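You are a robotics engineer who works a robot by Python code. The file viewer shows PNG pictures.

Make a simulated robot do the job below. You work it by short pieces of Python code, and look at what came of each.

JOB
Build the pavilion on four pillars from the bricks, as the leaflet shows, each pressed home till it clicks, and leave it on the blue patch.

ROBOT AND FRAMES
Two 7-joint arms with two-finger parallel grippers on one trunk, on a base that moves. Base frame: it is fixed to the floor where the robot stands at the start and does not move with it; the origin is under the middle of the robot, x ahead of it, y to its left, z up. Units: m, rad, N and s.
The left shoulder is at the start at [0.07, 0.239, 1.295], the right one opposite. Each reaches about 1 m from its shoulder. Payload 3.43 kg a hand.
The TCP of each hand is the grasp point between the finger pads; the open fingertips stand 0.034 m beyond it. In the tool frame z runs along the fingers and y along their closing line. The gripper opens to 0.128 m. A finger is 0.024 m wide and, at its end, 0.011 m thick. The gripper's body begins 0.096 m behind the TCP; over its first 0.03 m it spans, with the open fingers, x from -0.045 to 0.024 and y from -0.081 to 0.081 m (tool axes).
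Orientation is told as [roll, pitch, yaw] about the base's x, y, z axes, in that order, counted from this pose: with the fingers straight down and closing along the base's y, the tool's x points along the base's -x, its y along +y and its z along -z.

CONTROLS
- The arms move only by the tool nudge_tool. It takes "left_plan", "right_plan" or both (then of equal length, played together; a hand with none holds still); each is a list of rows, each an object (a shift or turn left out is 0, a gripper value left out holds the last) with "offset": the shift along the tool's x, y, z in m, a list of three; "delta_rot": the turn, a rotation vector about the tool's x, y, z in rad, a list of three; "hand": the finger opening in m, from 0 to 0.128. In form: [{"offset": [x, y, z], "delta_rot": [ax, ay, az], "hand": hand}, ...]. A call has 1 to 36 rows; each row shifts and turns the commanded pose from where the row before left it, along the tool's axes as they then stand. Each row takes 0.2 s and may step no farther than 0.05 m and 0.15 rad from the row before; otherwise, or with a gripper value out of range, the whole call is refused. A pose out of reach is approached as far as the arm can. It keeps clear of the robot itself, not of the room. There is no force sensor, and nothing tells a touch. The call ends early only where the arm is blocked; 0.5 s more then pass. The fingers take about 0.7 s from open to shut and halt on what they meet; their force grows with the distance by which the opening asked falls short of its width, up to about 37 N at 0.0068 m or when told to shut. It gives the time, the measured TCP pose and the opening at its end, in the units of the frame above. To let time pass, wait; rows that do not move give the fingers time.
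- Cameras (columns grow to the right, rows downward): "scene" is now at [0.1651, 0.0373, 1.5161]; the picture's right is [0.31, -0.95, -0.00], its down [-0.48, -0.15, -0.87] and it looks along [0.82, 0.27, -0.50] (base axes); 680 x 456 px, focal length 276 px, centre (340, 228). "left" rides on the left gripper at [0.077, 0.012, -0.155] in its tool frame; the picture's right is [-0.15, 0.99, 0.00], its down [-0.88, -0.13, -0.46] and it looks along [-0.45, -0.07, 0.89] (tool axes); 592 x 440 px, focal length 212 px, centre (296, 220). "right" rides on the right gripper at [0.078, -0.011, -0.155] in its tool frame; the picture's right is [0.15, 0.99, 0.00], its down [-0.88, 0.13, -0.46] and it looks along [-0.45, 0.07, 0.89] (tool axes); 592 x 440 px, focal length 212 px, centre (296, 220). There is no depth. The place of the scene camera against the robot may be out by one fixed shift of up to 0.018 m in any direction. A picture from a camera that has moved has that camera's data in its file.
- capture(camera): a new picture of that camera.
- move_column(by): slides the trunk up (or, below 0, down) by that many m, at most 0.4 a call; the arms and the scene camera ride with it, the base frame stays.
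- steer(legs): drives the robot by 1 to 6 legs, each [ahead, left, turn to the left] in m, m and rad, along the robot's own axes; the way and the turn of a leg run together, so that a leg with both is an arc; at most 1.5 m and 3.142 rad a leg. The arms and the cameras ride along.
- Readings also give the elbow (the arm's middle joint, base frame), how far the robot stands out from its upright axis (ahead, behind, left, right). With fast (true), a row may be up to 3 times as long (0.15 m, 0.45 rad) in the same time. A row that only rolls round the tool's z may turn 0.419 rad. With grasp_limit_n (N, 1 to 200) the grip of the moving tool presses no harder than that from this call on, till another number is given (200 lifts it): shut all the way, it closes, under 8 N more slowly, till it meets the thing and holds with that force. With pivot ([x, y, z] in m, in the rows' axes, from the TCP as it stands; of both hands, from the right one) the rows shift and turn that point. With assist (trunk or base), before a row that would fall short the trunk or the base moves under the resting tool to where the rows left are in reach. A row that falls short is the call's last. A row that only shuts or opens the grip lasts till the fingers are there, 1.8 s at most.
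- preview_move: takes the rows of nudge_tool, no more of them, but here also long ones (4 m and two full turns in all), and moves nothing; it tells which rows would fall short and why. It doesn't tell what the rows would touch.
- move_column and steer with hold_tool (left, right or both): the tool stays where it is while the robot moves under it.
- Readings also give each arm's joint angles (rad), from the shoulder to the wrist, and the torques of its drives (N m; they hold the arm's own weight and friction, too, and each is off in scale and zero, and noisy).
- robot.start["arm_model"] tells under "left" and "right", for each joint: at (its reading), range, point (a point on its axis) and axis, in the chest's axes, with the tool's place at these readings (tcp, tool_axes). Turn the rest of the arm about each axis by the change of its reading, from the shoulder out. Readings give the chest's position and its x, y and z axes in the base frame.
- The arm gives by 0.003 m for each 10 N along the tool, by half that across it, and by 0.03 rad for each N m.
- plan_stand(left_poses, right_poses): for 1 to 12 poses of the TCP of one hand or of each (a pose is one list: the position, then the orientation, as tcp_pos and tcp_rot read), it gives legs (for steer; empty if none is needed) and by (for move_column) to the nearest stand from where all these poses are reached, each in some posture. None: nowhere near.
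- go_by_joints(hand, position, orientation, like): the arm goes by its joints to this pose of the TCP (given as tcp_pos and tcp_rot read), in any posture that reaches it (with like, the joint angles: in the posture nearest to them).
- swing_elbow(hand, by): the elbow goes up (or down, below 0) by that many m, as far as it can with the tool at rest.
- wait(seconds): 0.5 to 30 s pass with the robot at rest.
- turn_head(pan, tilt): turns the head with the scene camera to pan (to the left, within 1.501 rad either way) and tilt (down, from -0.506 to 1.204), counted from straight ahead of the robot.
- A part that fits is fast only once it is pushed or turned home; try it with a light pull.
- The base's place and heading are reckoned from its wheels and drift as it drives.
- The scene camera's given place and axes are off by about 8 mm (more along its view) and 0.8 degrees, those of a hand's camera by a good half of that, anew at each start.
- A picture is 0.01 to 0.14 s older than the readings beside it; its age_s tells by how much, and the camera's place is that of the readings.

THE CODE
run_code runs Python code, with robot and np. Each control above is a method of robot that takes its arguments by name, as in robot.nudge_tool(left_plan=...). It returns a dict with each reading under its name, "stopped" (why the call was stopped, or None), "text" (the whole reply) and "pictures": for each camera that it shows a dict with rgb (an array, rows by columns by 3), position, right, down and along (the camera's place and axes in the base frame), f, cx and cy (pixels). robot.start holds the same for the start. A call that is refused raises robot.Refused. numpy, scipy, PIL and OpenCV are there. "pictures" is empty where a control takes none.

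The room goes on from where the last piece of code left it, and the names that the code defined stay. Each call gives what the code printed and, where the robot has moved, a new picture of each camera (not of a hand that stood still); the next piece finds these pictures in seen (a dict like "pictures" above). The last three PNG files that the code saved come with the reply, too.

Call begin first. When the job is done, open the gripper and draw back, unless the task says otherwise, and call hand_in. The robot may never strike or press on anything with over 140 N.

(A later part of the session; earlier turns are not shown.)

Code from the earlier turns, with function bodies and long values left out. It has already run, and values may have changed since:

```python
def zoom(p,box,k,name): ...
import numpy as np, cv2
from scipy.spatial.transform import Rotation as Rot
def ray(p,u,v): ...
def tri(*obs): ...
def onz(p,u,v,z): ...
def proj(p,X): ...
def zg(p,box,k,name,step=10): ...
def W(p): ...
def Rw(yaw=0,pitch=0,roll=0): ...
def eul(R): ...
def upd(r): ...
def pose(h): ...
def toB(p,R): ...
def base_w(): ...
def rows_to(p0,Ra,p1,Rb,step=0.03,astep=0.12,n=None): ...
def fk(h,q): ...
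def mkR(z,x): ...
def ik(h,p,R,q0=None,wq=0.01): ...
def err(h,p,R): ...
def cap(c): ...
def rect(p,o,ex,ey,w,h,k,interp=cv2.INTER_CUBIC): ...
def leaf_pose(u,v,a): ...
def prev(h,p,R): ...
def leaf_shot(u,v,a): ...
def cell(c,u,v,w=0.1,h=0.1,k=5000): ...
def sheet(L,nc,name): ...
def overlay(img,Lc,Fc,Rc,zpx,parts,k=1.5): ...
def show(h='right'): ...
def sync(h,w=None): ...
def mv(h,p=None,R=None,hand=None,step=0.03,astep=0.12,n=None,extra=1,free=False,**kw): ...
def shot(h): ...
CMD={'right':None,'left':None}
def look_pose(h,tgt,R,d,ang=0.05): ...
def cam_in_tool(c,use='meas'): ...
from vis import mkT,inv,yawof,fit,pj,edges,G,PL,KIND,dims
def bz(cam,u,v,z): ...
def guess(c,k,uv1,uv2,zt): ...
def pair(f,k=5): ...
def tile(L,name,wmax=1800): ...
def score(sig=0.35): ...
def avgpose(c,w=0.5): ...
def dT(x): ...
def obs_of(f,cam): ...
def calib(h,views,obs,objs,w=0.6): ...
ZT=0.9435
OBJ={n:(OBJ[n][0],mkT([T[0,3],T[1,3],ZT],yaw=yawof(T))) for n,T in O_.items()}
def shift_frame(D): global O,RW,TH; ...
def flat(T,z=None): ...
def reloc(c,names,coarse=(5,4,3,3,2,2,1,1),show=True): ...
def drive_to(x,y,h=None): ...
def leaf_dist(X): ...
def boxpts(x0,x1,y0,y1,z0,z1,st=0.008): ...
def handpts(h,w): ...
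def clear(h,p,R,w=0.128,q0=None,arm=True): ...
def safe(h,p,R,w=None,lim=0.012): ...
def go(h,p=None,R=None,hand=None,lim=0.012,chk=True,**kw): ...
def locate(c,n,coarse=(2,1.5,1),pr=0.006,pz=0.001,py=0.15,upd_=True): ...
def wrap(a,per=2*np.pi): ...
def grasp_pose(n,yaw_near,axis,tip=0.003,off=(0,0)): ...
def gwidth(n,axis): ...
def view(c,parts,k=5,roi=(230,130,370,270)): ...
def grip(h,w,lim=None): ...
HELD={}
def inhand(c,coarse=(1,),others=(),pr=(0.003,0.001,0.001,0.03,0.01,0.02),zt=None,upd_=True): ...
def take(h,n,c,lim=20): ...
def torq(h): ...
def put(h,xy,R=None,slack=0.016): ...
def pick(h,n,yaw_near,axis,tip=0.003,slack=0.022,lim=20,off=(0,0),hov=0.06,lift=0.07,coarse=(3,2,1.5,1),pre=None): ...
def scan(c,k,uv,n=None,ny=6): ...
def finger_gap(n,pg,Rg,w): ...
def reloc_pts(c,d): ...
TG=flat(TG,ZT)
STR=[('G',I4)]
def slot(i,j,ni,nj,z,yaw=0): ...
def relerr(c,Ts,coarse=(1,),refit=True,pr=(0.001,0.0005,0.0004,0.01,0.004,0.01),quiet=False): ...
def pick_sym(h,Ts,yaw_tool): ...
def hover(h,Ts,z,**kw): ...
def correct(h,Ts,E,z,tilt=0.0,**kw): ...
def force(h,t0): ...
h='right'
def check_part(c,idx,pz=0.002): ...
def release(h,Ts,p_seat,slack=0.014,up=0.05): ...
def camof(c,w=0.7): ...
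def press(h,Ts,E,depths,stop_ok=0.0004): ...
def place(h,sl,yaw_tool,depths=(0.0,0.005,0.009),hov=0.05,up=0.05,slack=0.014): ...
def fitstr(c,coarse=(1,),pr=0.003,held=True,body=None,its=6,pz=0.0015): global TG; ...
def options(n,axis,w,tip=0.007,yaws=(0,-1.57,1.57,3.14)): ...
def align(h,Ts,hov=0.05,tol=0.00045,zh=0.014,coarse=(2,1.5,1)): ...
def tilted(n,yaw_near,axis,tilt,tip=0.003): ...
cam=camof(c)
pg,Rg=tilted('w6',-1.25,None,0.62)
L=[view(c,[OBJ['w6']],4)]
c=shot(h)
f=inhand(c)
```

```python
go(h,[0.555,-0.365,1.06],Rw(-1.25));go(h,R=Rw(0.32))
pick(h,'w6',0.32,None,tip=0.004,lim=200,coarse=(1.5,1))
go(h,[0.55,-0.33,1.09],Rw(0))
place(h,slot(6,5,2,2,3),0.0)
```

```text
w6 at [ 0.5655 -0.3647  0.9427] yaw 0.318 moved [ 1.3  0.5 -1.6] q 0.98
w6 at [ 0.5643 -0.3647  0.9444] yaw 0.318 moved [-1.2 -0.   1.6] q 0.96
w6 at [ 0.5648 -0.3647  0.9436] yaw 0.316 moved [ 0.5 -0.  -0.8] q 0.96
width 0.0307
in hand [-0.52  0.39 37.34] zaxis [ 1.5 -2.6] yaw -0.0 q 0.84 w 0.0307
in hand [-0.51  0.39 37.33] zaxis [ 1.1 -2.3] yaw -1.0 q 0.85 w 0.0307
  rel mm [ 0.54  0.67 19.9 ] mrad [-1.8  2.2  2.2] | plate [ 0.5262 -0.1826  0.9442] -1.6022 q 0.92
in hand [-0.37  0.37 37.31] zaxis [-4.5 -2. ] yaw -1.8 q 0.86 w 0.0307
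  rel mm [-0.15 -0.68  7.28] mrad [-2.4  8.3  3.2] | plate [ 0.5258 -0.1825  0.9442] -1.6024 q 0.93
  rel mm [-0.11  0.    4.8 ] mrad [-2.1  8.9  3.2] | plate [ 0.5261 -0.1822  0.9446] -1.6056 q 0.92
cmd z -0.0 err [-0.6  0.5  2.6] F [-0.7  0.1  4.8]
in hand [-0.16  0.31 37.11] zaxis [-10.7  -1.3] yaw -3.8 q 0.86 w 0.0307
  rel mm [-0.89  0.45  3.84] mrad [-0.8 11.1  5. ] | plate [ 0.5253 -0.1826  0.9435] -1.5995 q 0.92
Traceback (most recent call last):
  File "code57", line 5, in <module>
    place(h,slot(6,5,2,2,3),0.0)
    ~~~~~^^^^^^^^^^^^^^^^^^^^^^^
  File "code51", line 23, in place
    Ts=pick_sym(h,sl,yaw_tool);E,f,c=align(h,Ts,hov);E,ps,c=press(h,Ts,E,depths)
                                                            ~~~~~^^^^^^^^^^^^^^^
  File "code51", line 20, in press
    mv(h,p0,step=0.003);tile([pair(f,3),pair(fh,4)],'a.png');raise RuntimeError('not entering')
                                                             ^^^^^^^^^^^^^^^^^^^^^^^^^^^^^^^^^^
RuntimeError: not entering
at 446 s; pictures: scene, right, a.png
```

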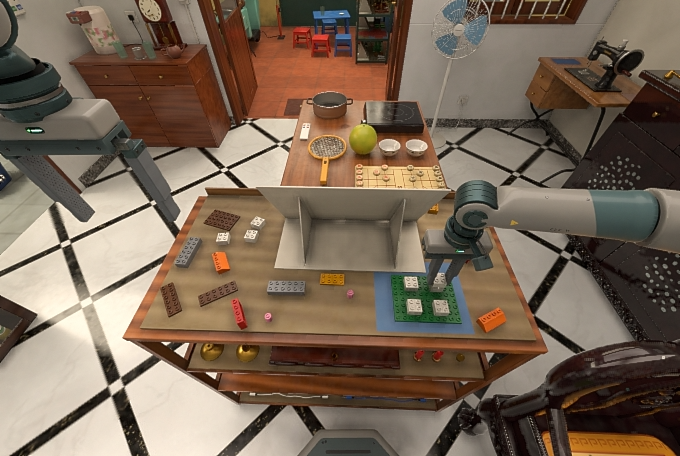

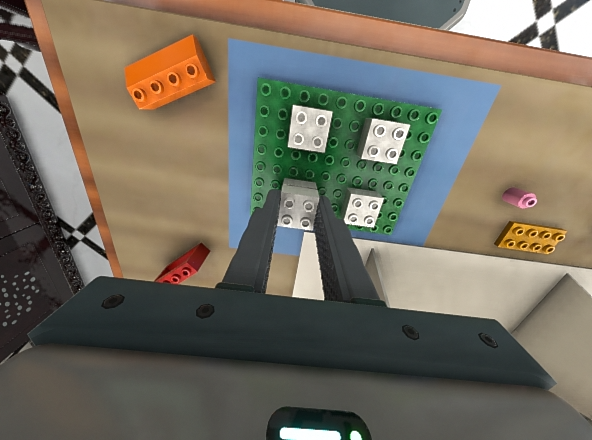

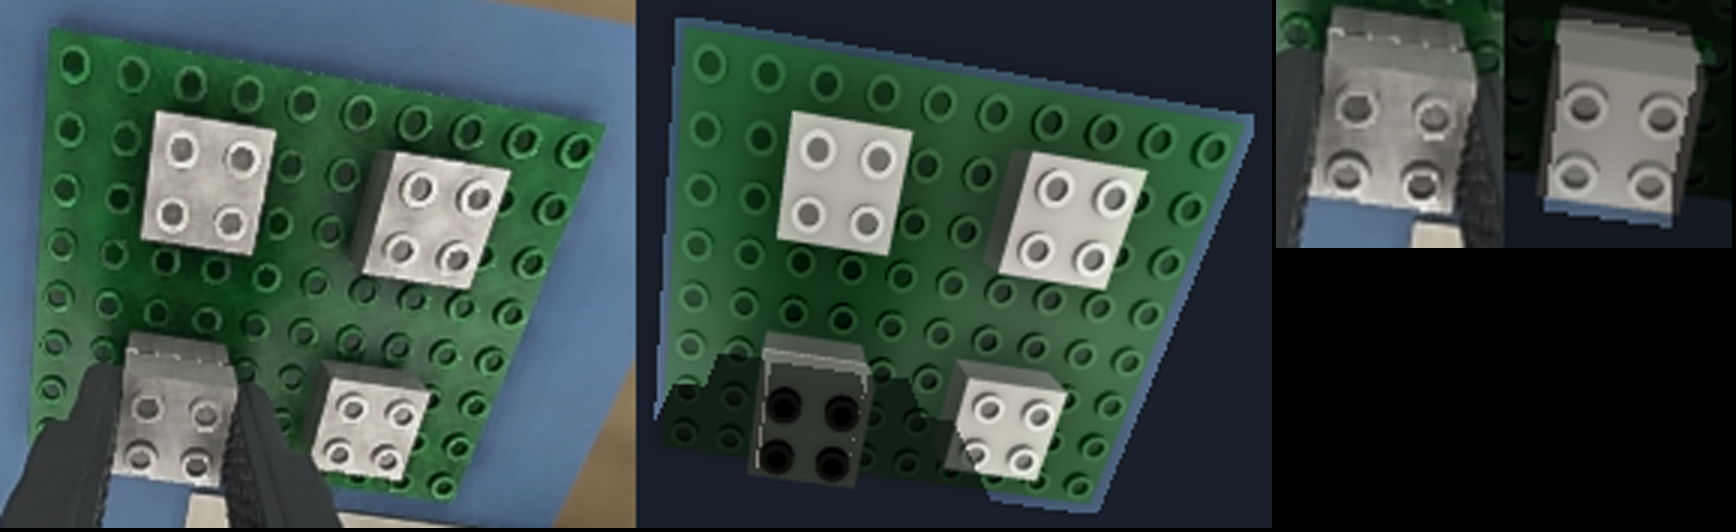

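```python
def enter(h,Ts,E,tries=6):
    for i in range(tries):
        t0=torq(h);p0=CMD[h][0].copy();zc=E[2,3]
        mv(h,p0-[0,0,zc-0.0018],step=0.002,extra=2);c=shot(h);E1,f,fh=relerr(c,Ts,(),refit=False);lat=np.hypot(*E1[:2,3])
        if lat<0.0004 and E1[2,3]<0.0035 or lat<0.0002: return p0,zc,t0
        E2=E1.copy();E2[:2,3]*=0.7;E2[2,3]=0.0018;E2[:3,:3]=Rot.from_rotvec(Rot.from_matrix(E1[:3,:3]).as_rotvec()*0.4).as_matrix()
        mv(h,p0,step=0.003,extra=0);E2[2,3]=zc;correct(h,Ts,E2,0.0046);c=shot(h);E,f,fh=relerr(c,Ts,(),refit=False)
        for j in range(2):
            if np.hypot(*E[:2,3])<0.0005: break
            E2=E.copy();E2[:2,3]*=0.5;E2[:3,:3]=np.eye(3);correct(h,Ts,E2,0.0046);c=shot(h);E,f,fh=relerr(c,Ts,(),refit=False)
    raise RuntimeError('no entry')
def press(h,Ts,E,depths):
    p0,zc,t0=enter(h,Ts,E);p_seat=p0-[0,0,zc+0.0005]
    for d in depths:
        mv(h,p0-[0,0,zc+d],step=0.002,extra=2);c=shot(h);print('cmd z %.1f'%(-d*1000),'err',np.round(err(h,*CMD[h])[0],1),'F',np.round(force(h,t0),1))
        E,f,fh=relerr(c,Ts,(),pr=(0.001,0.0005,0.001,0.01,0.004,0.01))
        if E[2,3]>0.0036 and np.hypot(*E[:2,3])>0.0005 or np.hypot(*E[:2,3])>0.001:
            mv(h,p0,step=0.003);tile([pair(f,3),pair(fh,4)],'a.png');raise RuntimeError('not entering')
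    return E,p_seat,c
def place(h,sl,yaw_tool,depths=(0.001,0.005,0.009),hov=0.05,up=0.05,slack=0.014,again=False):
    Ts=pick_sym(h,sl,yaw_tool)
    if again: c=shot(h);E,f,fh=relerr(c,Ts,(),refit=False);E[:3,:3]=np.eye(3);correct(h,Ts,E,0.0048);c=shot(h);E,f,fh=relerr(c,Ts,(),refit=False)
    else: E,f,c=align(h,Ts,hov)
    E,ps,c=press(h,Ts,E,depths);globals().update(LAST=(Ts,ps))
    if E[2,3]>0.0006: raise RuntimeError('not home')
    c,f,g=release(h,Ts,ps,slack,up);tile([pair(f,3),pair(g,4)],'b.png');return c
place(h,slot(6,5,2,2,3),0.0,again=True)
```

```text
rel mm [-0.72 -0.14  5.04] mrad [-2.8 14.5  4.8] | plate [ 0.5257 -0.1827  0.9442] -1.6046 q 0.93
  rel mm [-0.75 -0.2   5.11] mrad [-2.6 14.7  5. ] | plate [ 0.526  -0.1827  0.944 ] -1.6048 q 0.92
  rel mm [-0.05 -0.04  2.96] mrad [-1.7 13.4  3.7] | plate [ 0.5275 -0.1827  0.9442] -1.6002 q 0.93
cmd z -1.0 err [ 1.8 -0.2  3.5] F [-1.   0.2  7.4]
in hand [-0.21  0.33 37.21] zaxis [-11.1  -1.1] yaw -4.0 q 0.87 w 0.0307
  rel mm [0.   0.   2.47] mrad [-2.1 13.5  3.7] | plate [ 0.5275 -0.1827  0.9442] -1.6000 q 0.93
cmd z -5.0 err [-0.  -0.6  5.7] F [-1.1 -0.5 10. ]
in hand [ 0.08  0.31 36.73] zaxis [-13.4  -0.9] yaw -5.0 q 0.88 w 0.0307
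  rel mm [-0.27 -0.    0.11] mrad [-2.4 15.2  4.9] | plate [ 0.5258 -0.1831  0.9452] -1.6002 q 0.93
cmd z -9.0 err [-0.  -0.7  9.6] F [-2.4 -1.6 18.5]
in hand [ 0.14  0.28 36.69] zaxis [-15.4  -0.4] yaw -5.2 q 0.88 w 0.0307
  rel mm [-0.31 -0.01  0.07] mrad [-2.  14.8  5.1] | plate [ 0.5257 -0.1831  0.9453] -1.6012 q 0.93
  placed w rel mm [ 0.18  0.11 -0.82] mrad [-0.4  9.3  0.8] sd z 0.38 q 0.93 0.92
at 455 s; pictures: scene, right, b.png
```

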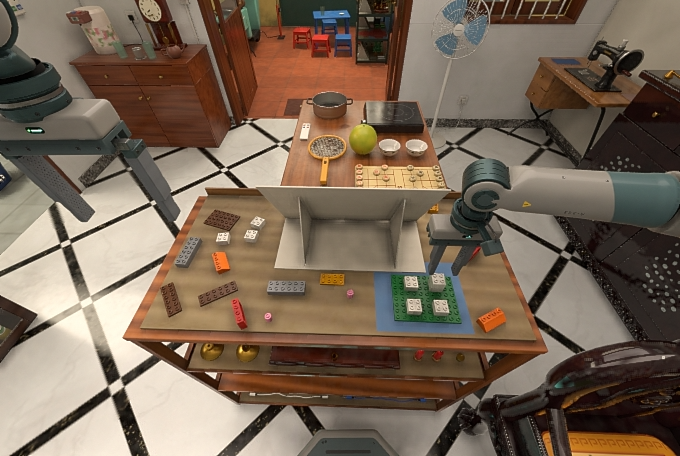

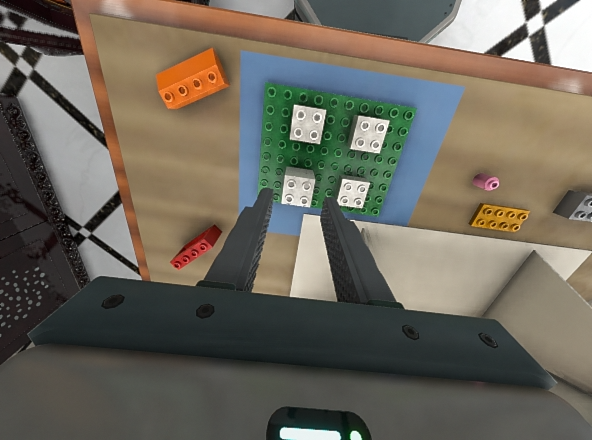

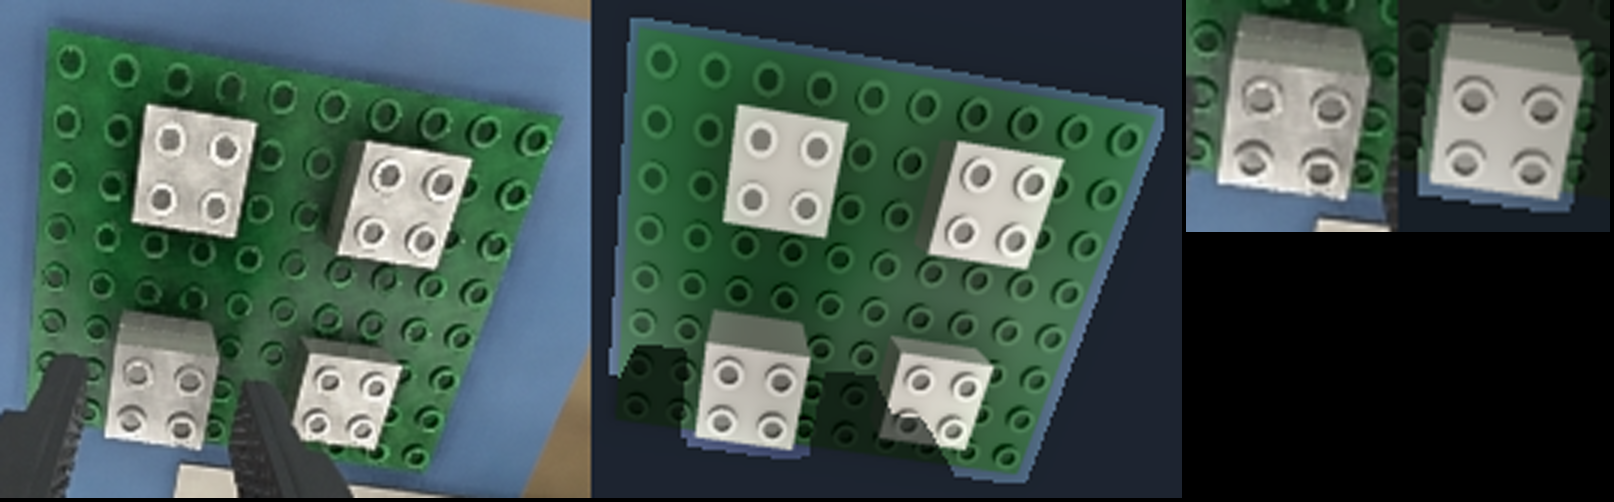

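```python
ANCH={}
_take0=take
def relerr(c,Ts,coarse=(1,),refit=True,pr=(0.001,0.0005,0.0004,0.006,0.003,0.008),quiet=False):
    h=c['h'];f=fitstr(c,coarse);Tt=camof(c)['tool'];fh=None
    if refit:
        n,k,Th=HELD[h]
        if ANCH.get(h,(None,))[0]!=n: ANCH[h]=(n,Th.copy())
        HELD[h]=(n,k,ANCH[h][1].copy());fh=inhand(c,coarse=(0.7,),others=[(k,f['T']@T) for k,T in STR],pr=pr)
    E=inv(f['T']@Ts)@Tt@HELD[h][2];rv=Rot.from_matrix(E[:3,:3]).as_rotvec()
    print('  rel mm',np.round(E[:3,3]*1000,2),'mrad',np.round(rv*1000,1),'| plate',np.round(f['T'][:3,3],4),'%.4f'%yawof(f['T']),'q %.2f'%f['q'])
    return E,f,fh
def take(h,n,c,lim=20): ANCH.pop(h,None);_take0(h,n,c,lim)
def travel(y,x=0.03,z=1.16):
    bx,by,bh=base_w();p=CMD[h][0];go(h,[p[0],p[1],max(p[2],z)]);go(h,[0.48,by-0.2,z],Rw(0));drive_to(x,y,0.0 if abs(bh)>0.02 else None)
def reloc_near(names,at,yaw=0):
    go(h,at,Rw(yaw),extra=3);c=shot(h);f=reloc(c,names,coarse=(4,3,3,2,2,1,1))
    if f['q']<0.75: tile([pair(f,3)],'a.png');raise RuntimeError('reloc')
    return shot(h)
grip(h,0.06);travel(0.72);c=reloc_near(['b1','g2','o1','b2'],[0.6,0.42,1.12])
for n in('w4','w1','w2'): locate(c,n);options(n,None,0.044,0.004,(0,-1.57))
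print(base_w())
```

```text
None [0.0232 0.7181 0.0105]
reloc [-1.8275 -1.6069 -1.7135] -0.0040219270579063045 0.89
w4 at [0.7122 0.3857 0.9442] yaw 1.665 moved [-1.   0.4 -0. ] q 0.98
w4 0.09 hand/arm/ik 0.07 0.07 0.0 | 0.07 0.091 0.0 (0.0296, 'B') [ 1.26  0.73 -1.58  1.3  -1.74  1.3  -2.62]
w4 -1.48 hand/arm/ik 0.105 0.069 0.0 | 0.106 0.089 0.0 (0.0055, 'B') [ 1.21  0.72 -1.5   1.3  -1.79  1.34 -1.06]
w1 not seen
w1 -0.12 hand/arm/ik -0.007 0.014 0.0 | -0.003 0.049 0.0 (0.0241, 'w2') [ 1.25  0.78 -1.56  1.16 -1.7   1.29 -2.62]
w1 -1.69 hand/arm/ik 0.031 0.014 0.0 | 0.036 0.047 0.0 (0.0012, 'w2') [ 1.22  0.78 -1.5   1.16 -1.73  1.31 -1.05]
w2 not seen
w2 -0.41 hand/arm/ik 0.003 0.022 0.0 | 0.024 0.053 0.0 (0.0203, 'w1') [ 1.26  0.63 -1.52  0.81 -1.67  1.3  -2.52]
w2 -1.99 hand/arm/ik 0.04 0.021 0.0 | 0.054 0.052 0.0 (0.003, 'w1') [ 1.25  0.63 -1.48  0.81 -1.69  1.32 -0.95]
(np.float64(0.023711288258095063), np.float64(0.7170275460695412), 0.014534976118850018)
at 465 s; pictures: scene, right, left
```

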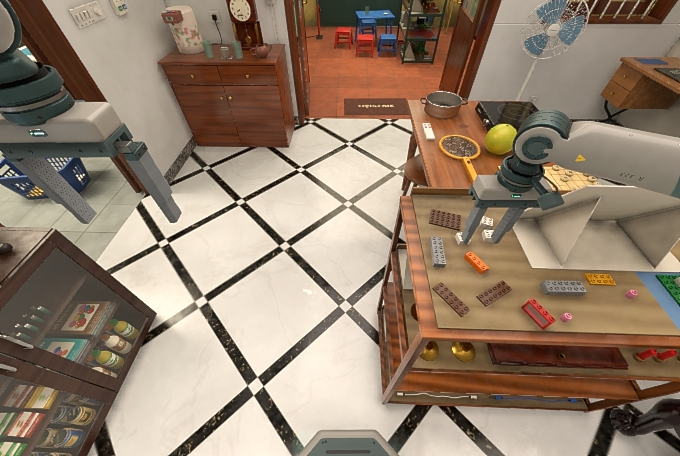

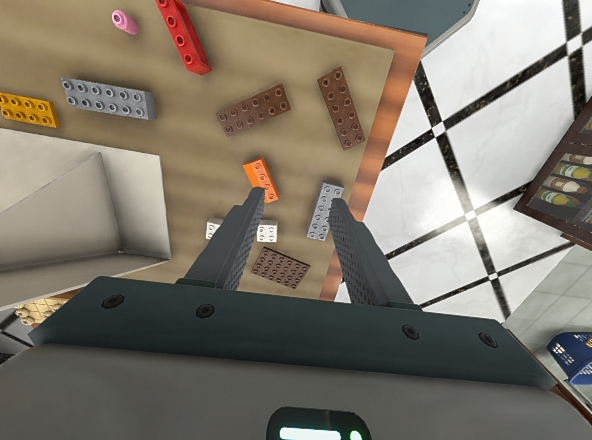

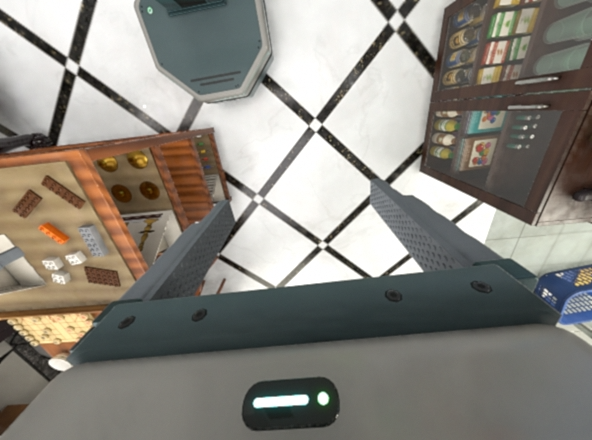

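```python
def reloc_str(at=(0.52,-0.18,1.16),yaw=0):
    global TG
    go(h,at,Rw(yaw),extra=3);c=shot(h);T0=TG.copy();f=fitstr(c,coarse=(5,4,3,3,2,2,1),pr=0.02,its=3)
    print('reloc str',np.round((TG[:3,3]-T0[:3,3])*1000,1),round(yawof(TG)-yawof(T0),4),'q %.2f'%f['q'])
    if f['q']<0.8: tile([pair(f,3)],'a.png');raise RuntimeError('reloc')
    shift_frame(TG@inv(T0));TG=T0
pick(h,'w4',0.0,None,tip=0.004,lim=200)
go(h,[0.55,0.42,1.12]);travel(0.0);reloc_str()
place(h,slot(2,5,2,2,3),0.0)
```

```text
w4 at [0.7119 0.3856 0.9432] yaw 1.668 moved [-0.3 -0.1 -1. ] q 0.98
w4 at [0.7134 0.3861 0.9434] yaw 1.666 moved [1.5 0.5 0.2] q 0.94
w4 at [0.7129 0.3867 0.943 ] yaw 1.666 moved [-0.5  0.6 -0.3] q 0.94
width 0.0307
in hand [ 0.86  0.3  38.27] zaxis [ 1.5 -0.6] yaw -5.6 q 0.87 w 0.0307
None [0.034  0.006  0.0145]
reloc str [-1.9 -3.9  0. ] -0.0017 q 0.93
in hand [ 0.82  0.35 38.15] zaxis [ 2.2 -0.6] yaw -4.0 q 0.83 w 0.0307
  rel mm [-0.11  0.41 19.64] mrad [-1.3 -8.3  1.2] | plate [ 0.5274 -0.1821  0.9446] -1.6089 q 0.91
in hand [ 0.83  0.31 38.09] zaxis [ 3.1 -0.5] yaw -3.0 q 0.80 w 0.0307
  rel mm [0.41 0.12 7.73] mrad [-2.  -7.2  0.3] | plate [ 0.5267 -0.1819  0.9443] -1.6087 q 0.91
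  rel mm [-0.1   0.05  4.86] mrad [-1.5 -7.9 -0.1] | plate [ 0.5268 -0.1823  0.9446] -1.6091 q 0.91
  rel mm [ 0.47 -0.22  2.32] mrad [-7.6 -6.8  3.3] | plate [ 0.5256 -0.1796  0.945 ] -1.6108 q 0.83
  rel mm [ 0.16 -0.05  5.38] mrad [-2.5 -7.9  3.8] | plate [ 0.527  -0.1814  0.9444] -1.6134 q 0.91
  rel mm [-0.02 -0.17  3.02] mrad [-2.7 -7.8  5.5] | plate [ 0.5264 -0.1809  0.9446] -1.6130 q 0.91
cmd z -1.0 err [-0.2  1.6  4.3] F [-0.8 -0.4  7.3]
in hand [ 0.88  0.33 38.27] zaxis [-0.3 -0.7] yaw -4.4 q 0.86 w 0.0307
  rel mm [-0.   -0.11  2.4 ] mrad [ 1.3 -8.3  6.9] | plate [ 0.5265 -0.1809  0.9446] -1.6131 q 0.91
cmd z -5.0 err [0.4 0.5 4.8] F [-1.1 -0.4 10.9]
in hand [ 1.12  0.33 37.87] zaxis [-4.  -0.6] yaw -4.4 q 0.87 w 0.0307
  rel mm [-0.01  0.11  0.02] mrad [ 3.5 -7.2  6.8] | plate [ 0.5271 -0.1819  0.9439] -1.6129 q 0.91
cmd z -9.0 err [0.6 0.6 8.7] F [-2.7 -1.7 17.8]
in hand [ 1.05  0.33 37.9 ] zaxis [-1.6 -0.6] yaw -5.6 q 0.87 w 0.0307
  rel mm [ 0.01  0.04 -0.08] mrad [ 1.6 -4.9  7.9] | plate [ 0.5273 -0.182   0.9438] -1.6119 q 0.91
  placed w rel mm [ 0.02  0.09 -0.32] mrad [ 9.8 -4.2  6.3] sd z 0.36 q 0.93 0.91
at 497 s; pictures: scene, right, left, a.png, b.png
```

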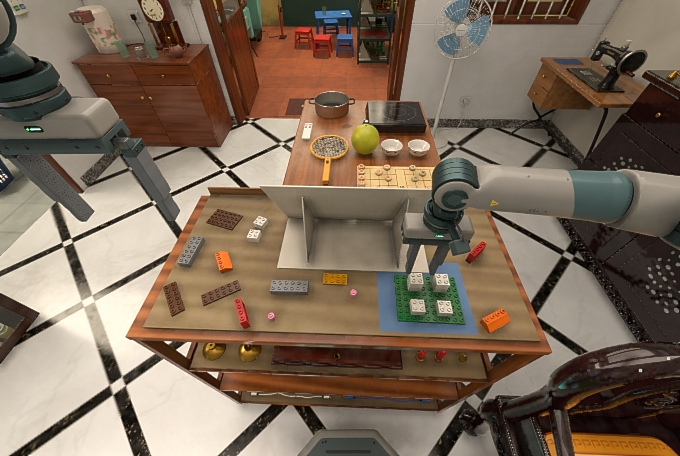

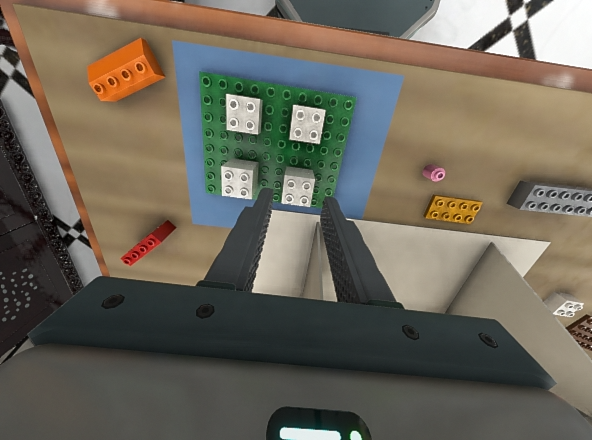

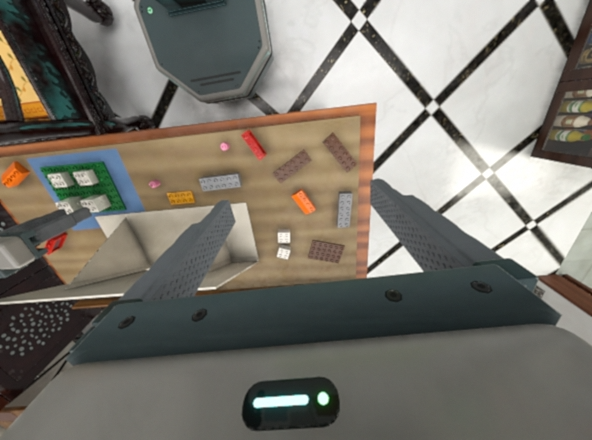

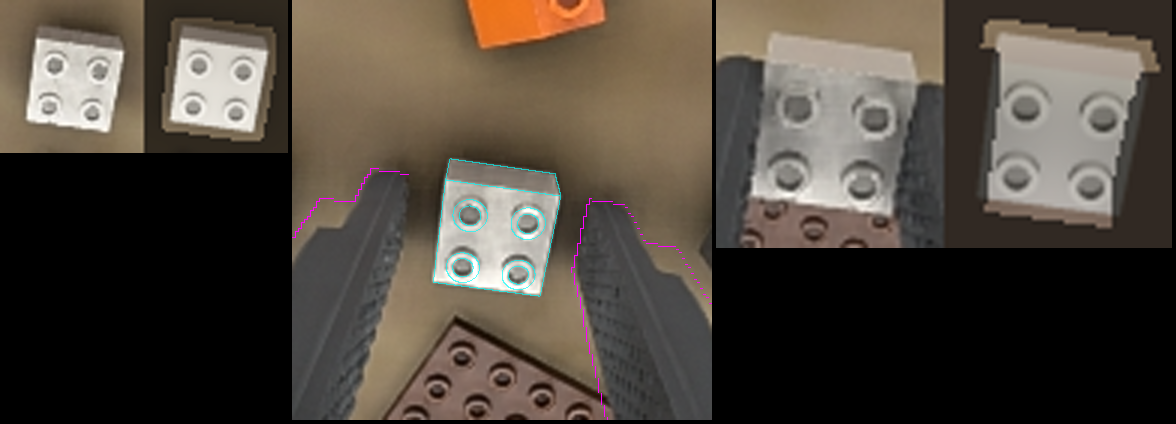

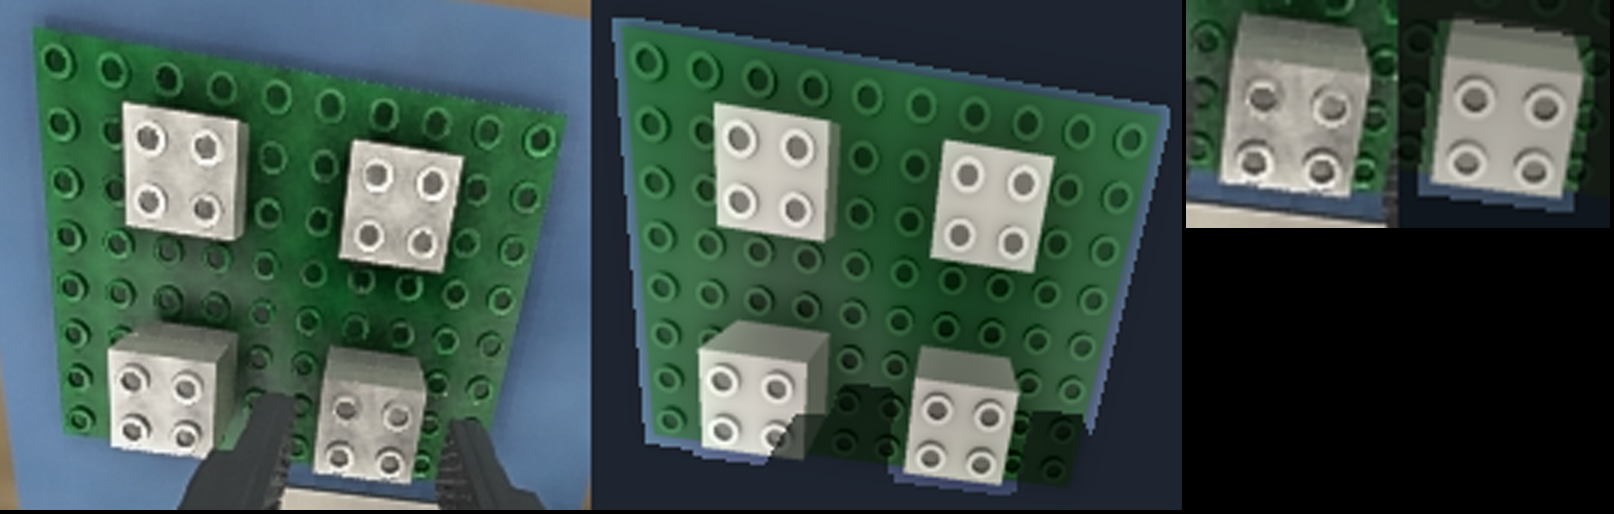

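```python
travel(0.95);drive_to(0.13,0.95);c=reloc_near(['B','g2','w1','w2'],[0.75,0.36,1.10],yaw=-1.57)
for n in('w1','w2'): locate(c,n)
options('w2',None,0.041,0.004,(-1.57,));options('w1',None,0.05,0.004,(-1.57,));print(base_w())
```

```text
None [0.0322 0.9481 0.0073]
None [0.1286 0.9515 0.0053]
reloc [-8.0853 -5.7429  1.4666] -0.008870744201846114 0.94
w1 at [0.7238 0.3026 0.9438] yaw -0.116 moved [0.1 0.  0.3] q 0.99
w2 at [0.7769 0.2941 0.9447] yaw -0.415 moved [-0.2 -0.4  1.2] q 0.97
w2 -1.99 hand/arm/ik 0.04 0.059 0.0 | 0.053 0.08 0.0 (0.0042, 'w1') [ 1.19  0.95 -1.47  0.78 -1.58  1.27 -1.33]
w1 -1.69 hand/arm/ik 0.032 0.042 0.0 | 0.036 0.068 0.0 (0.0, 'w2') [ 1.17  1.13 -1.51  1.1  -1.59  1.22 -1.47]
(np.float64(0.1316080629541149), np.float64(0.9518278781751531), 0.014145624022404046)
at 512 s; pictures: scene, right, left
```

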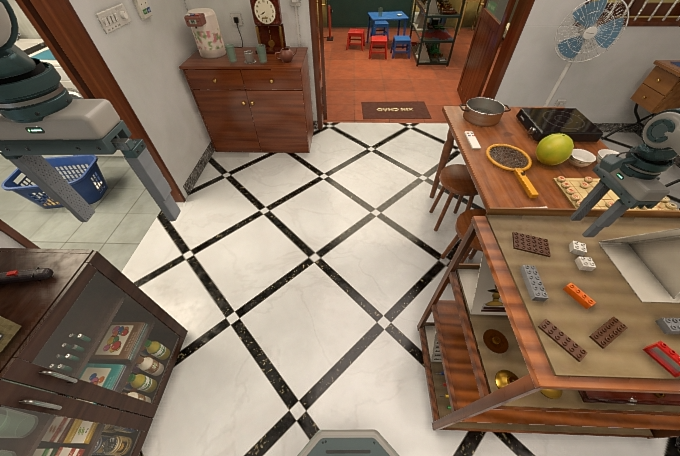

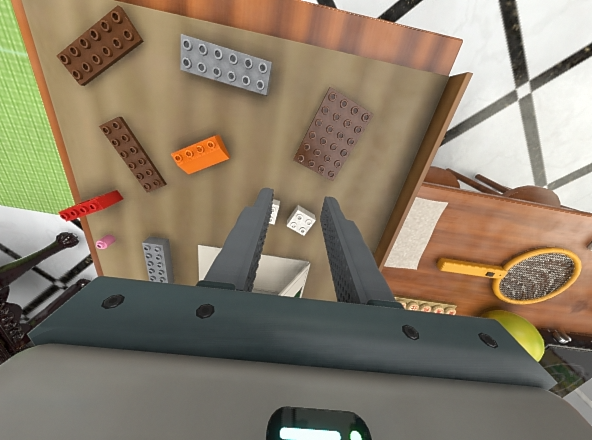

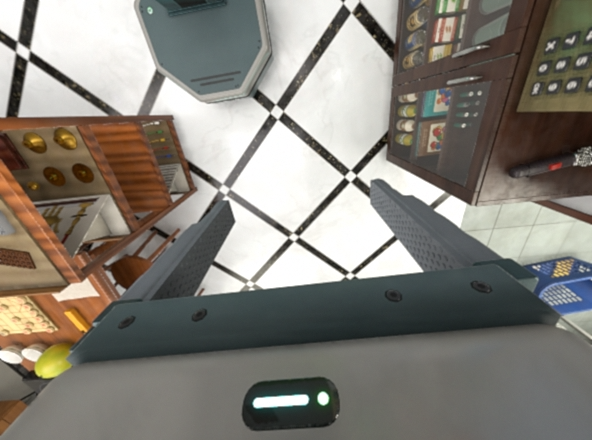

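```python
pick(h,'w2',-1.99,None,tip=0.004,lim=25,slack=0.0095,hov=0.04)
go(h,[0.72,0.38,1.08]);go(h,[0.48,0.36,1.08],Rw(-1.57));print(clear(h,np.array([0.475,0.08,0.98]),Rw(-1.57),0.05))
go(h,[0.475,0.2,1.08]);put(h,(0.475,0.07))
go(h,[0.48,0.36,1.08]);go(h,[0.72,0.37,1.08]);pick(h,'w1',-1.69,None,tip=0.004,lim=200,hov=0.04)
```

```text
w2 at [0.777  0.294  0.9437] yaw -0.414 moved [ 0.1 -0.1 -1.1] q 0.96
w2 at [0.7764 0.2935 0.9429] yaw -0.416 moved [-0.6 -0.5 -0.7] q 0.93
w2 at [0.7771 0.2942 0.9431] yaw -0.416 moved [0.7 0.7 0.2] q 0.93
width 0.031
in hand [ 0.13  0.26 38.15] zaxis [3.5 3.2] yaw 1.1 q 0.91 w 0.031
(np.float64(0.063), np.float64(0.119), np.float64(0.0), array([ 0.9431,  1.5042, -1.5831,  0.9385, -1.1931,  1.0428, -2.2275]))
down err [ 0.9932 -1.7044 -0.0496]
w2 at [0.4769 0.0696 0.9442] yaw 0.004 moved [ 1.9 -0.4  0.7] q 0.98
w1 at [0.7238 0.3031 0.9431] yaw -0.122 moved [ 0.   0.5 -0.7] q 0.97
w1 at [0.7238 0.304  0.944 ] yaw -0.120 moved [0.  0.9 0.9] q 0.95
w1 at [0.7239 0.3034 0.944 ] yaw -0.119 moved [ 0.1 -0.6  0. ] q 0.66
width 0.0309
in hand [-0.04  0.27 37.98] zaxis [28.5  1.4] yaw 0.9 q 0.87 w 0.0309
at 543 s; pictures: scene, right, a.png
```

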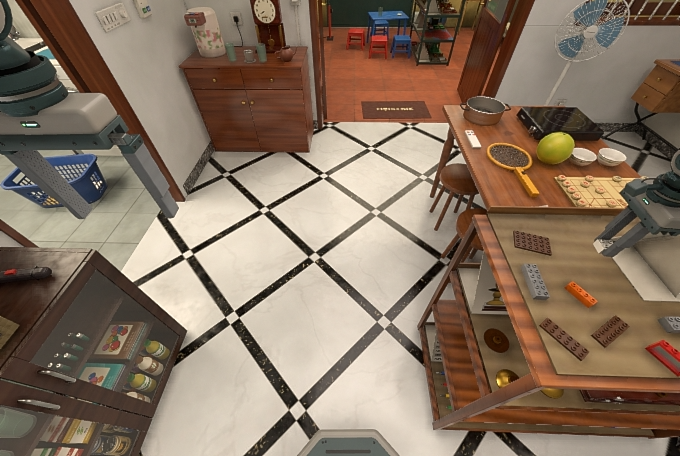

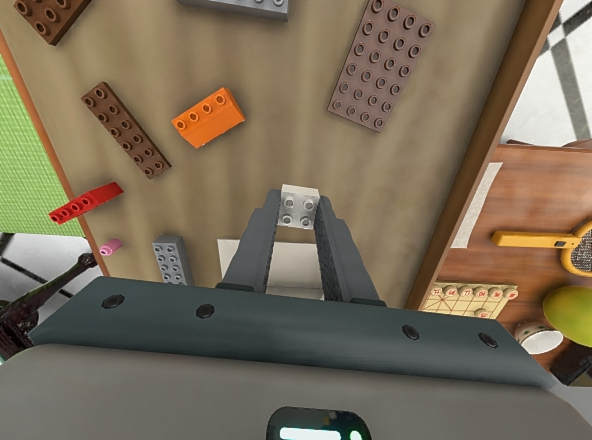

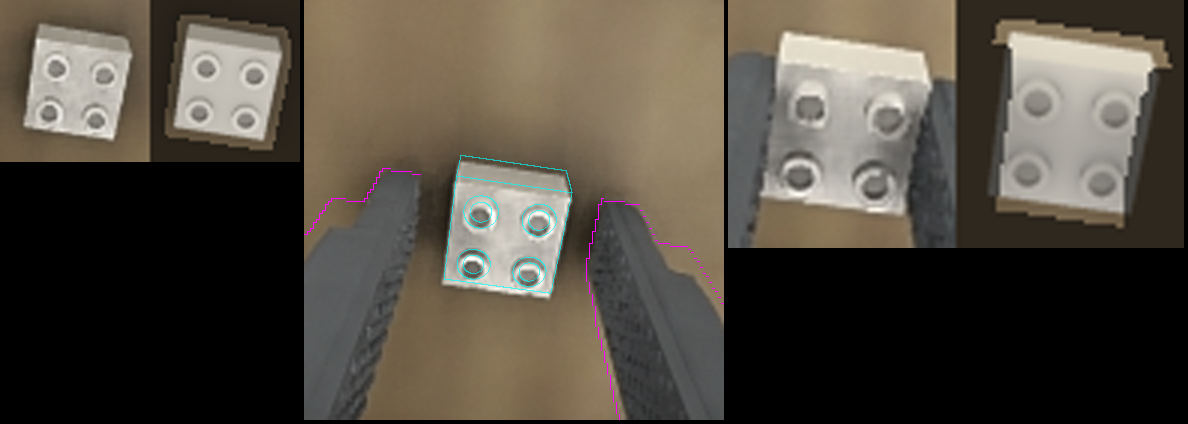

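```python
n,k,Th=HELD[h];R_=np.diag([1.,-1,-1]);yw=np.round(yawof(mkT([0,0,0],R_@Th[:3,:3]))/(np.pi/2))*np.pi/2
HELD[h]=(n,k,mkT([-0.001,0.0003,0.038],R_@Rot.from_euler('z',yw).as_matrix()));c=shot(h);f=inhand(c,coarse=(1.3,0.8),pr=(0.003,0.001,0.0005,0.005,0.003,0.01))
def pick(h,n,yaw_near,axis,tip=0.003,slack=0.022,lim=20,off=(0,0),hov=0.06,lift=0.07,coarse=(3,2,1.5,1)):
    w=min(gwidth(n,axis if axis is not None else 0)+slack,0.128);L=[]
    pg,Rg=grasp_pose(n,yaw_near,axis,tip,off);go(h,pg+[0,0,hov],Rg,hand=w,extra=3);c=shot(h);f=locate(c,n,coarse=coarse);L.append(pair(f,3))
    if f['q']<0.65: tile(L,'a.png');raise RuntimeError('poor fit')
    pg,Rg=grasp_pose(n,yaw_near,axis,tip,off);go(h,pg+[0,0,hov-0.01],Rg,chk=False);go(h,pg+[0,0,0.006],step=0.015,extra=3);c=shot(h);f=locate(c,n,coarse=(1.3,0.8),pr=0.002)
    pg,Rg=grasp_pose(n,yaw_near,axis,tip,off);pg[2]+=np.clip(OBJ[n][1][2,3]-ZT,-.001,.001)*0.7
    Tt=camof(c)['tool'];dp=pg-Tt[:3,3];dy=wrap(eul(Rg)[2]-eul(Tt[:3,:3])[2])
    if np.hypot(*dp[:2])>0.004 or f['q']<0.6: tile(L+[pair(f)],'a.png');raise RuntimeError('off')
    mv(h,CMD[h][0]+dp,Rot.from_euler('z',dy).as_matrix()@CMD[h][1],step=0.004,extra=2);c=shot(h);f=locate(c,n,coarse=(1.3,0.8),pr=0.0015,pz=0.001);L.append(view(c,[OBJ[n]],3,(200,130,400,270)))
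    take(h,n,c,lim);go(h,CMD[h][0]+[0,0,lift],step=0.02,extra=2,chk=False);c=shot(h);f=inhand(c,coarse=(1.3,0.8),pr=(0.003,0.001,0.0006,0.008,0.004,0.015));L.append(pair(f,4));tile(L,'a.png');return c
def home(y=0.0):
    bx,by,bh=base_w();p=CMD[h][0];go(h,[0.48,by-0.2,1.16],Rw(0))
    if bx>0.05: drive_to(0.03,by)
    drive_to(0.03,y,0.0 if abs(bh)>0.02 else None);reloc_str()
go(h,[0.70,0.45,1.12]);home()
place(h,slot(6,1,2,2,3),0.0)
```

```text
in hand [ 0.08  0.38 37.98] zaxis [0.8 0.3] yaw -0.1 q 0.91 w 0.0309
Traceback (most recent call last):
  File "code63", line 18, in <module>
    go(h,[0.70,0.45,1.12]);home()
                           ~~~~^^
  File "code63", line 15, in home
    bx,by,bh=base_w();p=CMD[h][0];go(h,[0.48,by-0.2,1.16],Rw(0))
                                  ~~^^^^^^^^^^^^^^^^^^^^^^^^^^^^
  File "code32", line 37, in go
    if not t.startswith('every row'): raise RuntimeError(t)
                                      ^^^^^^^^^^^^^^^^^^^^^
RuntimeError: right hand would fall short: row 13, 14, 15 (row 13: joint 4 at its end (1 is at the shoulder); short by 0.01 m and 0.035 rad; the last pose is in reach with the trunk moved by -0.2 m; with assist the robot looks for a place from which the rows are in reach)
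at 545 s; pictures: scene, right
```

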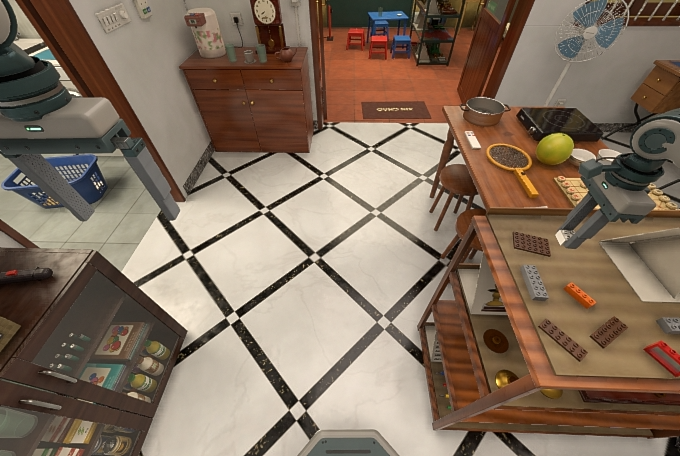

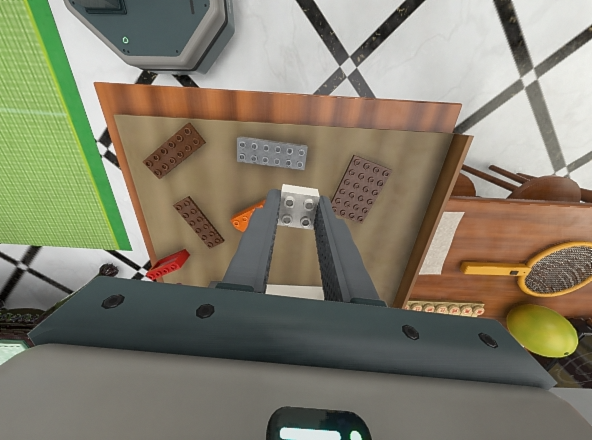

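```python
def home(y=0.0):
    bx,by,bh=base_w();p=CMD[h][0];go(h,[bx+0.45,by-0.2,1.16],Rw(0))
    if bx>0.05: drive_to(0.03,by)
    drive_to(0.03,y,0.0 if abs(bh)>0.02 else None);reloc_str()
home()
place(h,slot(6,1,2,2,3),0.0)
```

```text
None [0.0294 0.9479 0.0101]
None [ 0.026  -0.003   0.0051]
reloc str [ -4.4 -12.7   0. ] -0.0053 q 0.92
in hand [ 0.06  0.4  37.84] zaxis [0.4 0.4] yaw -3.6 q 0.89 w 0.0309
  rel mm [ 0.7  -0.33 19.38] mrad [-4.4 -3.   3.3] | plate [ 0.5256 -0.1814  0.9445] -1.6125 q 0.91
in hand [ 0.06  0.41 37.68] zaxis [1.2 0.5] yaw -4.6 q 0.89 w 0.0309
  rel mm [-0.09 -0.39  8.34] mrad [-4.3 -2.5  4. ] | plate [ 0.5258 -0.1818  0.9441] -1.6132 q 0.92
  rel mm [0.23 0.63 5.45] mrad [-4.9 -2.6  4.2] | plate [ 0.526  -0.1818  0.9441] -1.6140 q 0.92
  rel mm [-0.45 -0.53  4.66] mrad [-2.9 -2.8 -4.6] | plate [ 0.5263 -0.1819  0.9439] -1.6127 q 0.91
  rel mm [0.07 0.38 5.1 ] mrad [-3.2 -2.5 -4.4] | plate [ 0.526  -0.1812  0.944 ] -1.6123 q 0.91
  rel mm [ 0.11 -0.17  2.9 ] mrad [-4.1 -1.8 -2.8] | plate [ 0.5255 -0.1817  0.9426] -1.6125 q 0.91
cmd z -1.0 err [-0.3  1.   3.5] F [-1.2 -1.2  9.6]
in hand [ 0.19  0.36 37.43] zaxis [1.2 0.9] yaw -4.6 q 0.91 w 0.0309
  rel mm [ 0.07 -0.07  2.51] mrad [-4.7 -0.7 -2.1] | plate [ 0.5251 -0.1814  0.9441] -1.6117 q 0.91
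cmd z -5.0 err [1.1 1.7 5.4] F [-1.4 -1.9 11.5]
in hand [ 0.45  0.34 37.04] zaxis [-2.1  1.2] yaw -4.2 q 0.90 w 0.0309
  rel mm [ 0.06  0.11 -0.04] mrad [-0.8 -0.6 -1.4] | plate [ 0.5265 -0.1808  0.945 ] -1.6127 q 0.92
cmd z -9.0 err [1.1 1.7 9.3] F [-2.6 -2.8 18.5]
in hand [ 0.47  0.33 37.  ] zaxis [-1.2  0.8] yaw -3.9 q 0.90 w 0.0309
  rel mm [ 0.06  0.16 -0.01] mrad [-1.6 -2.8 -1.8] | plate [ 0.5265 -0.1807  0.9449] -1.6127 q 0.92
  placed w rel mm [-0.   -0.11 -0.39] mrad [-0.7  0.4 -4.3] sd z 0.39 q 0.91 0.90
at 573 s; pictures: scene, right, left, b.png
```

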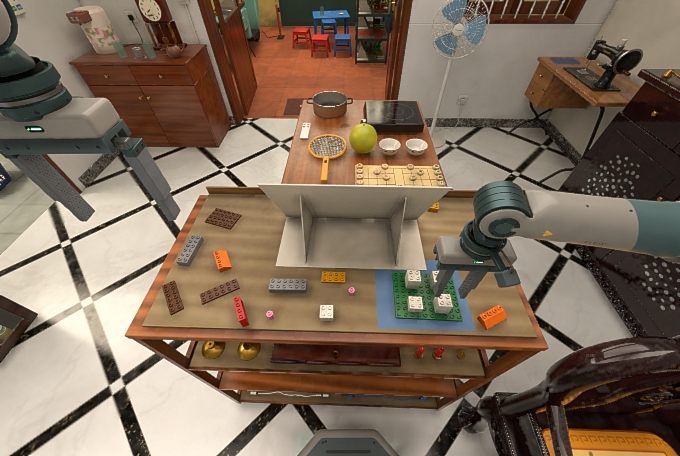

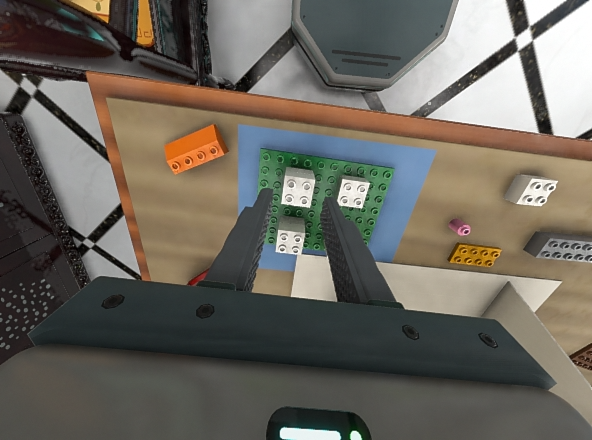

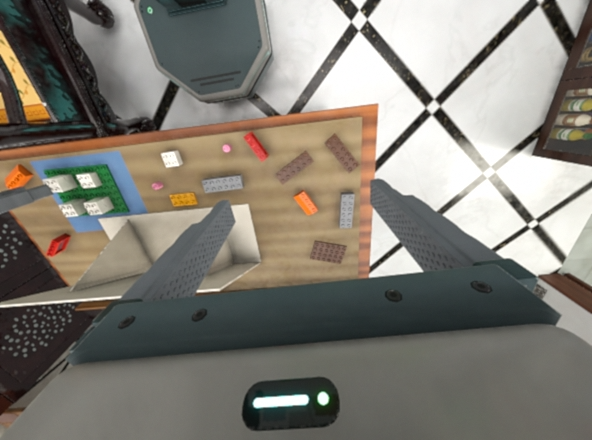

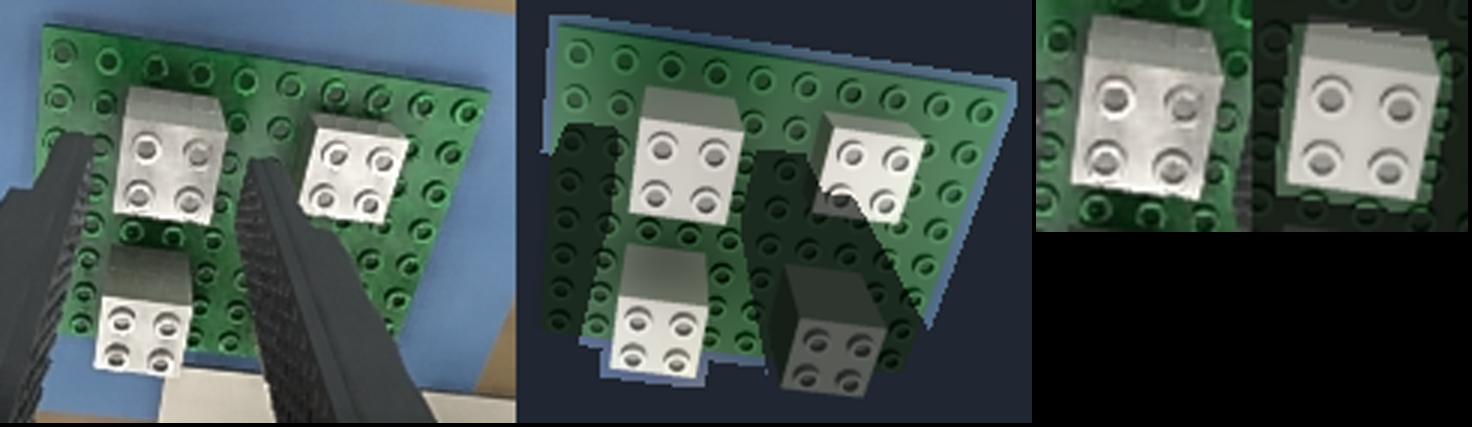

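```python
go(h,[0.49,-0.2,1.09]);go(h,[0.48,0.06,1.08]);pick(h,'w2',0,None,tip=0.004,lim=200,coarse=(4,3,2,1.5,1),lift=0.09)
cg=shot(h)
go(h,[0.49,-0.15,1.09]);place(h,slot(2,1,2,2,3),0.0)
options('g1',0,0.118,0.004,(0,));options('g2',0,0.118,0.004,(-1.57,));options('g2',1,0.05,0.004,(0,))
```

```text
w2 at [0.4751 0.0701 0.9436] yaw 0.002 moved [-1.8  0.5 -0.6] q 0.97
w2 at [0.4759 0.0693 0.9432] yaw -0.003 moved [ 0.8 -0.8 -0.4] q 0.96
w2 at [0.4759 0.0704 0.9428] yaw -0.002 moved [-0.1  1.1 -0.4] q 0.95
width 0.0307
in hand [ 0.3   0.33 38.02] zaxis [ 4.5 -1.4] yaw -0.3 q 0.87 w 0.0307
in hand [ 0.41  0.35 37.91] zaxis [ 3.1 -1.4] yaw -3.3 q 0.89 w 0.0307
  rel mm [-0.93 -0.81 20.48] mrad [0.8 6.1 6.7] | plate [ 0.5263 -0.1809  0.9435] -1.6199 q 0.90
in hand [ 0.36  0.34 37.9 ] zaxis [ 4.4 -1. ] yaw -0.7 q 0.90 w 0.0307
  rel mm [ 0.44 -0.27  7.71] mrad [-1.  -2.3 -4.8] | plate [ 0.5252 -0.1811  0.9438] -1.6185 q 0.90
  rel mm [-0.56  0.12  4.84] mrad [-0.8 -1.3 -4.8] | plate [ 0.5273 -0.1819  0.9437] -1.6179 q 0.91
  rel mm [0.39 0.19 4.35] mrad [-1.4 -1.2  4.1] | plate [ 0.5266 -0.1809  0.9433] -1.6199 q 0.91
  rel mm [0.12 0.13 3.3 ] mrad [-0.8 -1.1  4.4] | plate [ 0.5267 -0.1808  0.9449] -1.6190 q 0.91
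cmd z -1.0 err [0.1 0.5 4.4] F [ 0.4 -0.1  7.2]
in hand [ 0.37  0.3  37.73] zaxis [ 6.2 -1.1] yaw -1.0 q 0.90 w 0.0307
  rel mm [0.07 0.09 3.05] mrad [ 0.5 -6.5  4.8] | plate [ 0.5268 -0.1808  0.9449] -1.6181 q 0.91
cmd z -5.0 err [-0.5  0.1  4.9] F [-0.9 -0.2 10.5]
in hand [ 0.56  0.33 37.57] zaxis [ 2.7 -0.8] yaw -3.0 q 0.90 w 0.0307
  rel mm [-0.11  0.14  0.37] mrad [-1.3  0.2  6.6] | plate [ 0.5261 -0.1812  0.9442] -1.6179 q 0.91
cmd z -9.0 err [-0.5  0.2  8.8] F [-0.6 -1.3 19.6]
in hand [ 0.56  0.3  37.56] zaxis [ 2.4 -0.7] yaw -4.0 q 0.91 w 0.0307
  rel mm [-0.11  0.12  0.33] mrad [-2.7  0.6  7.4] | plate [ 0.5258 -0.1812  0.9441] -1.6197 q 0.90
  placed w rel mm [ 0.06  0.03 -0.26] mrad [-2.6  4.6  1.7] sd z 0.39 q 0.91 0.89
g1 -0.01 hand/arm/ik 0.031 0.047 0.0 | 0.04 0.069 0.0 (0.0166, 'Y') [ 1.16 -0.08 -1.59  1.38 -1.97  1.51 -1.65]
g2 -1.67 hand/arm/ik 0.194 0.027 0.552 | 0.197 0.052 0.534 (0.0281, 'b1') [ 1.2  -0.35 -1.57  0.92 -1.95  1.17 -0.17]
g2 -0.1 hand/arm/ik 0.156 0.027 0.552 | 0.158 0.052 0.534 (0.0401, 'o1') [ 1.2  -0.35 -1.57  0.92 -1.95  1.17 -1.74]
at 599 s; pictures: scene, right, a.png, b.png
```

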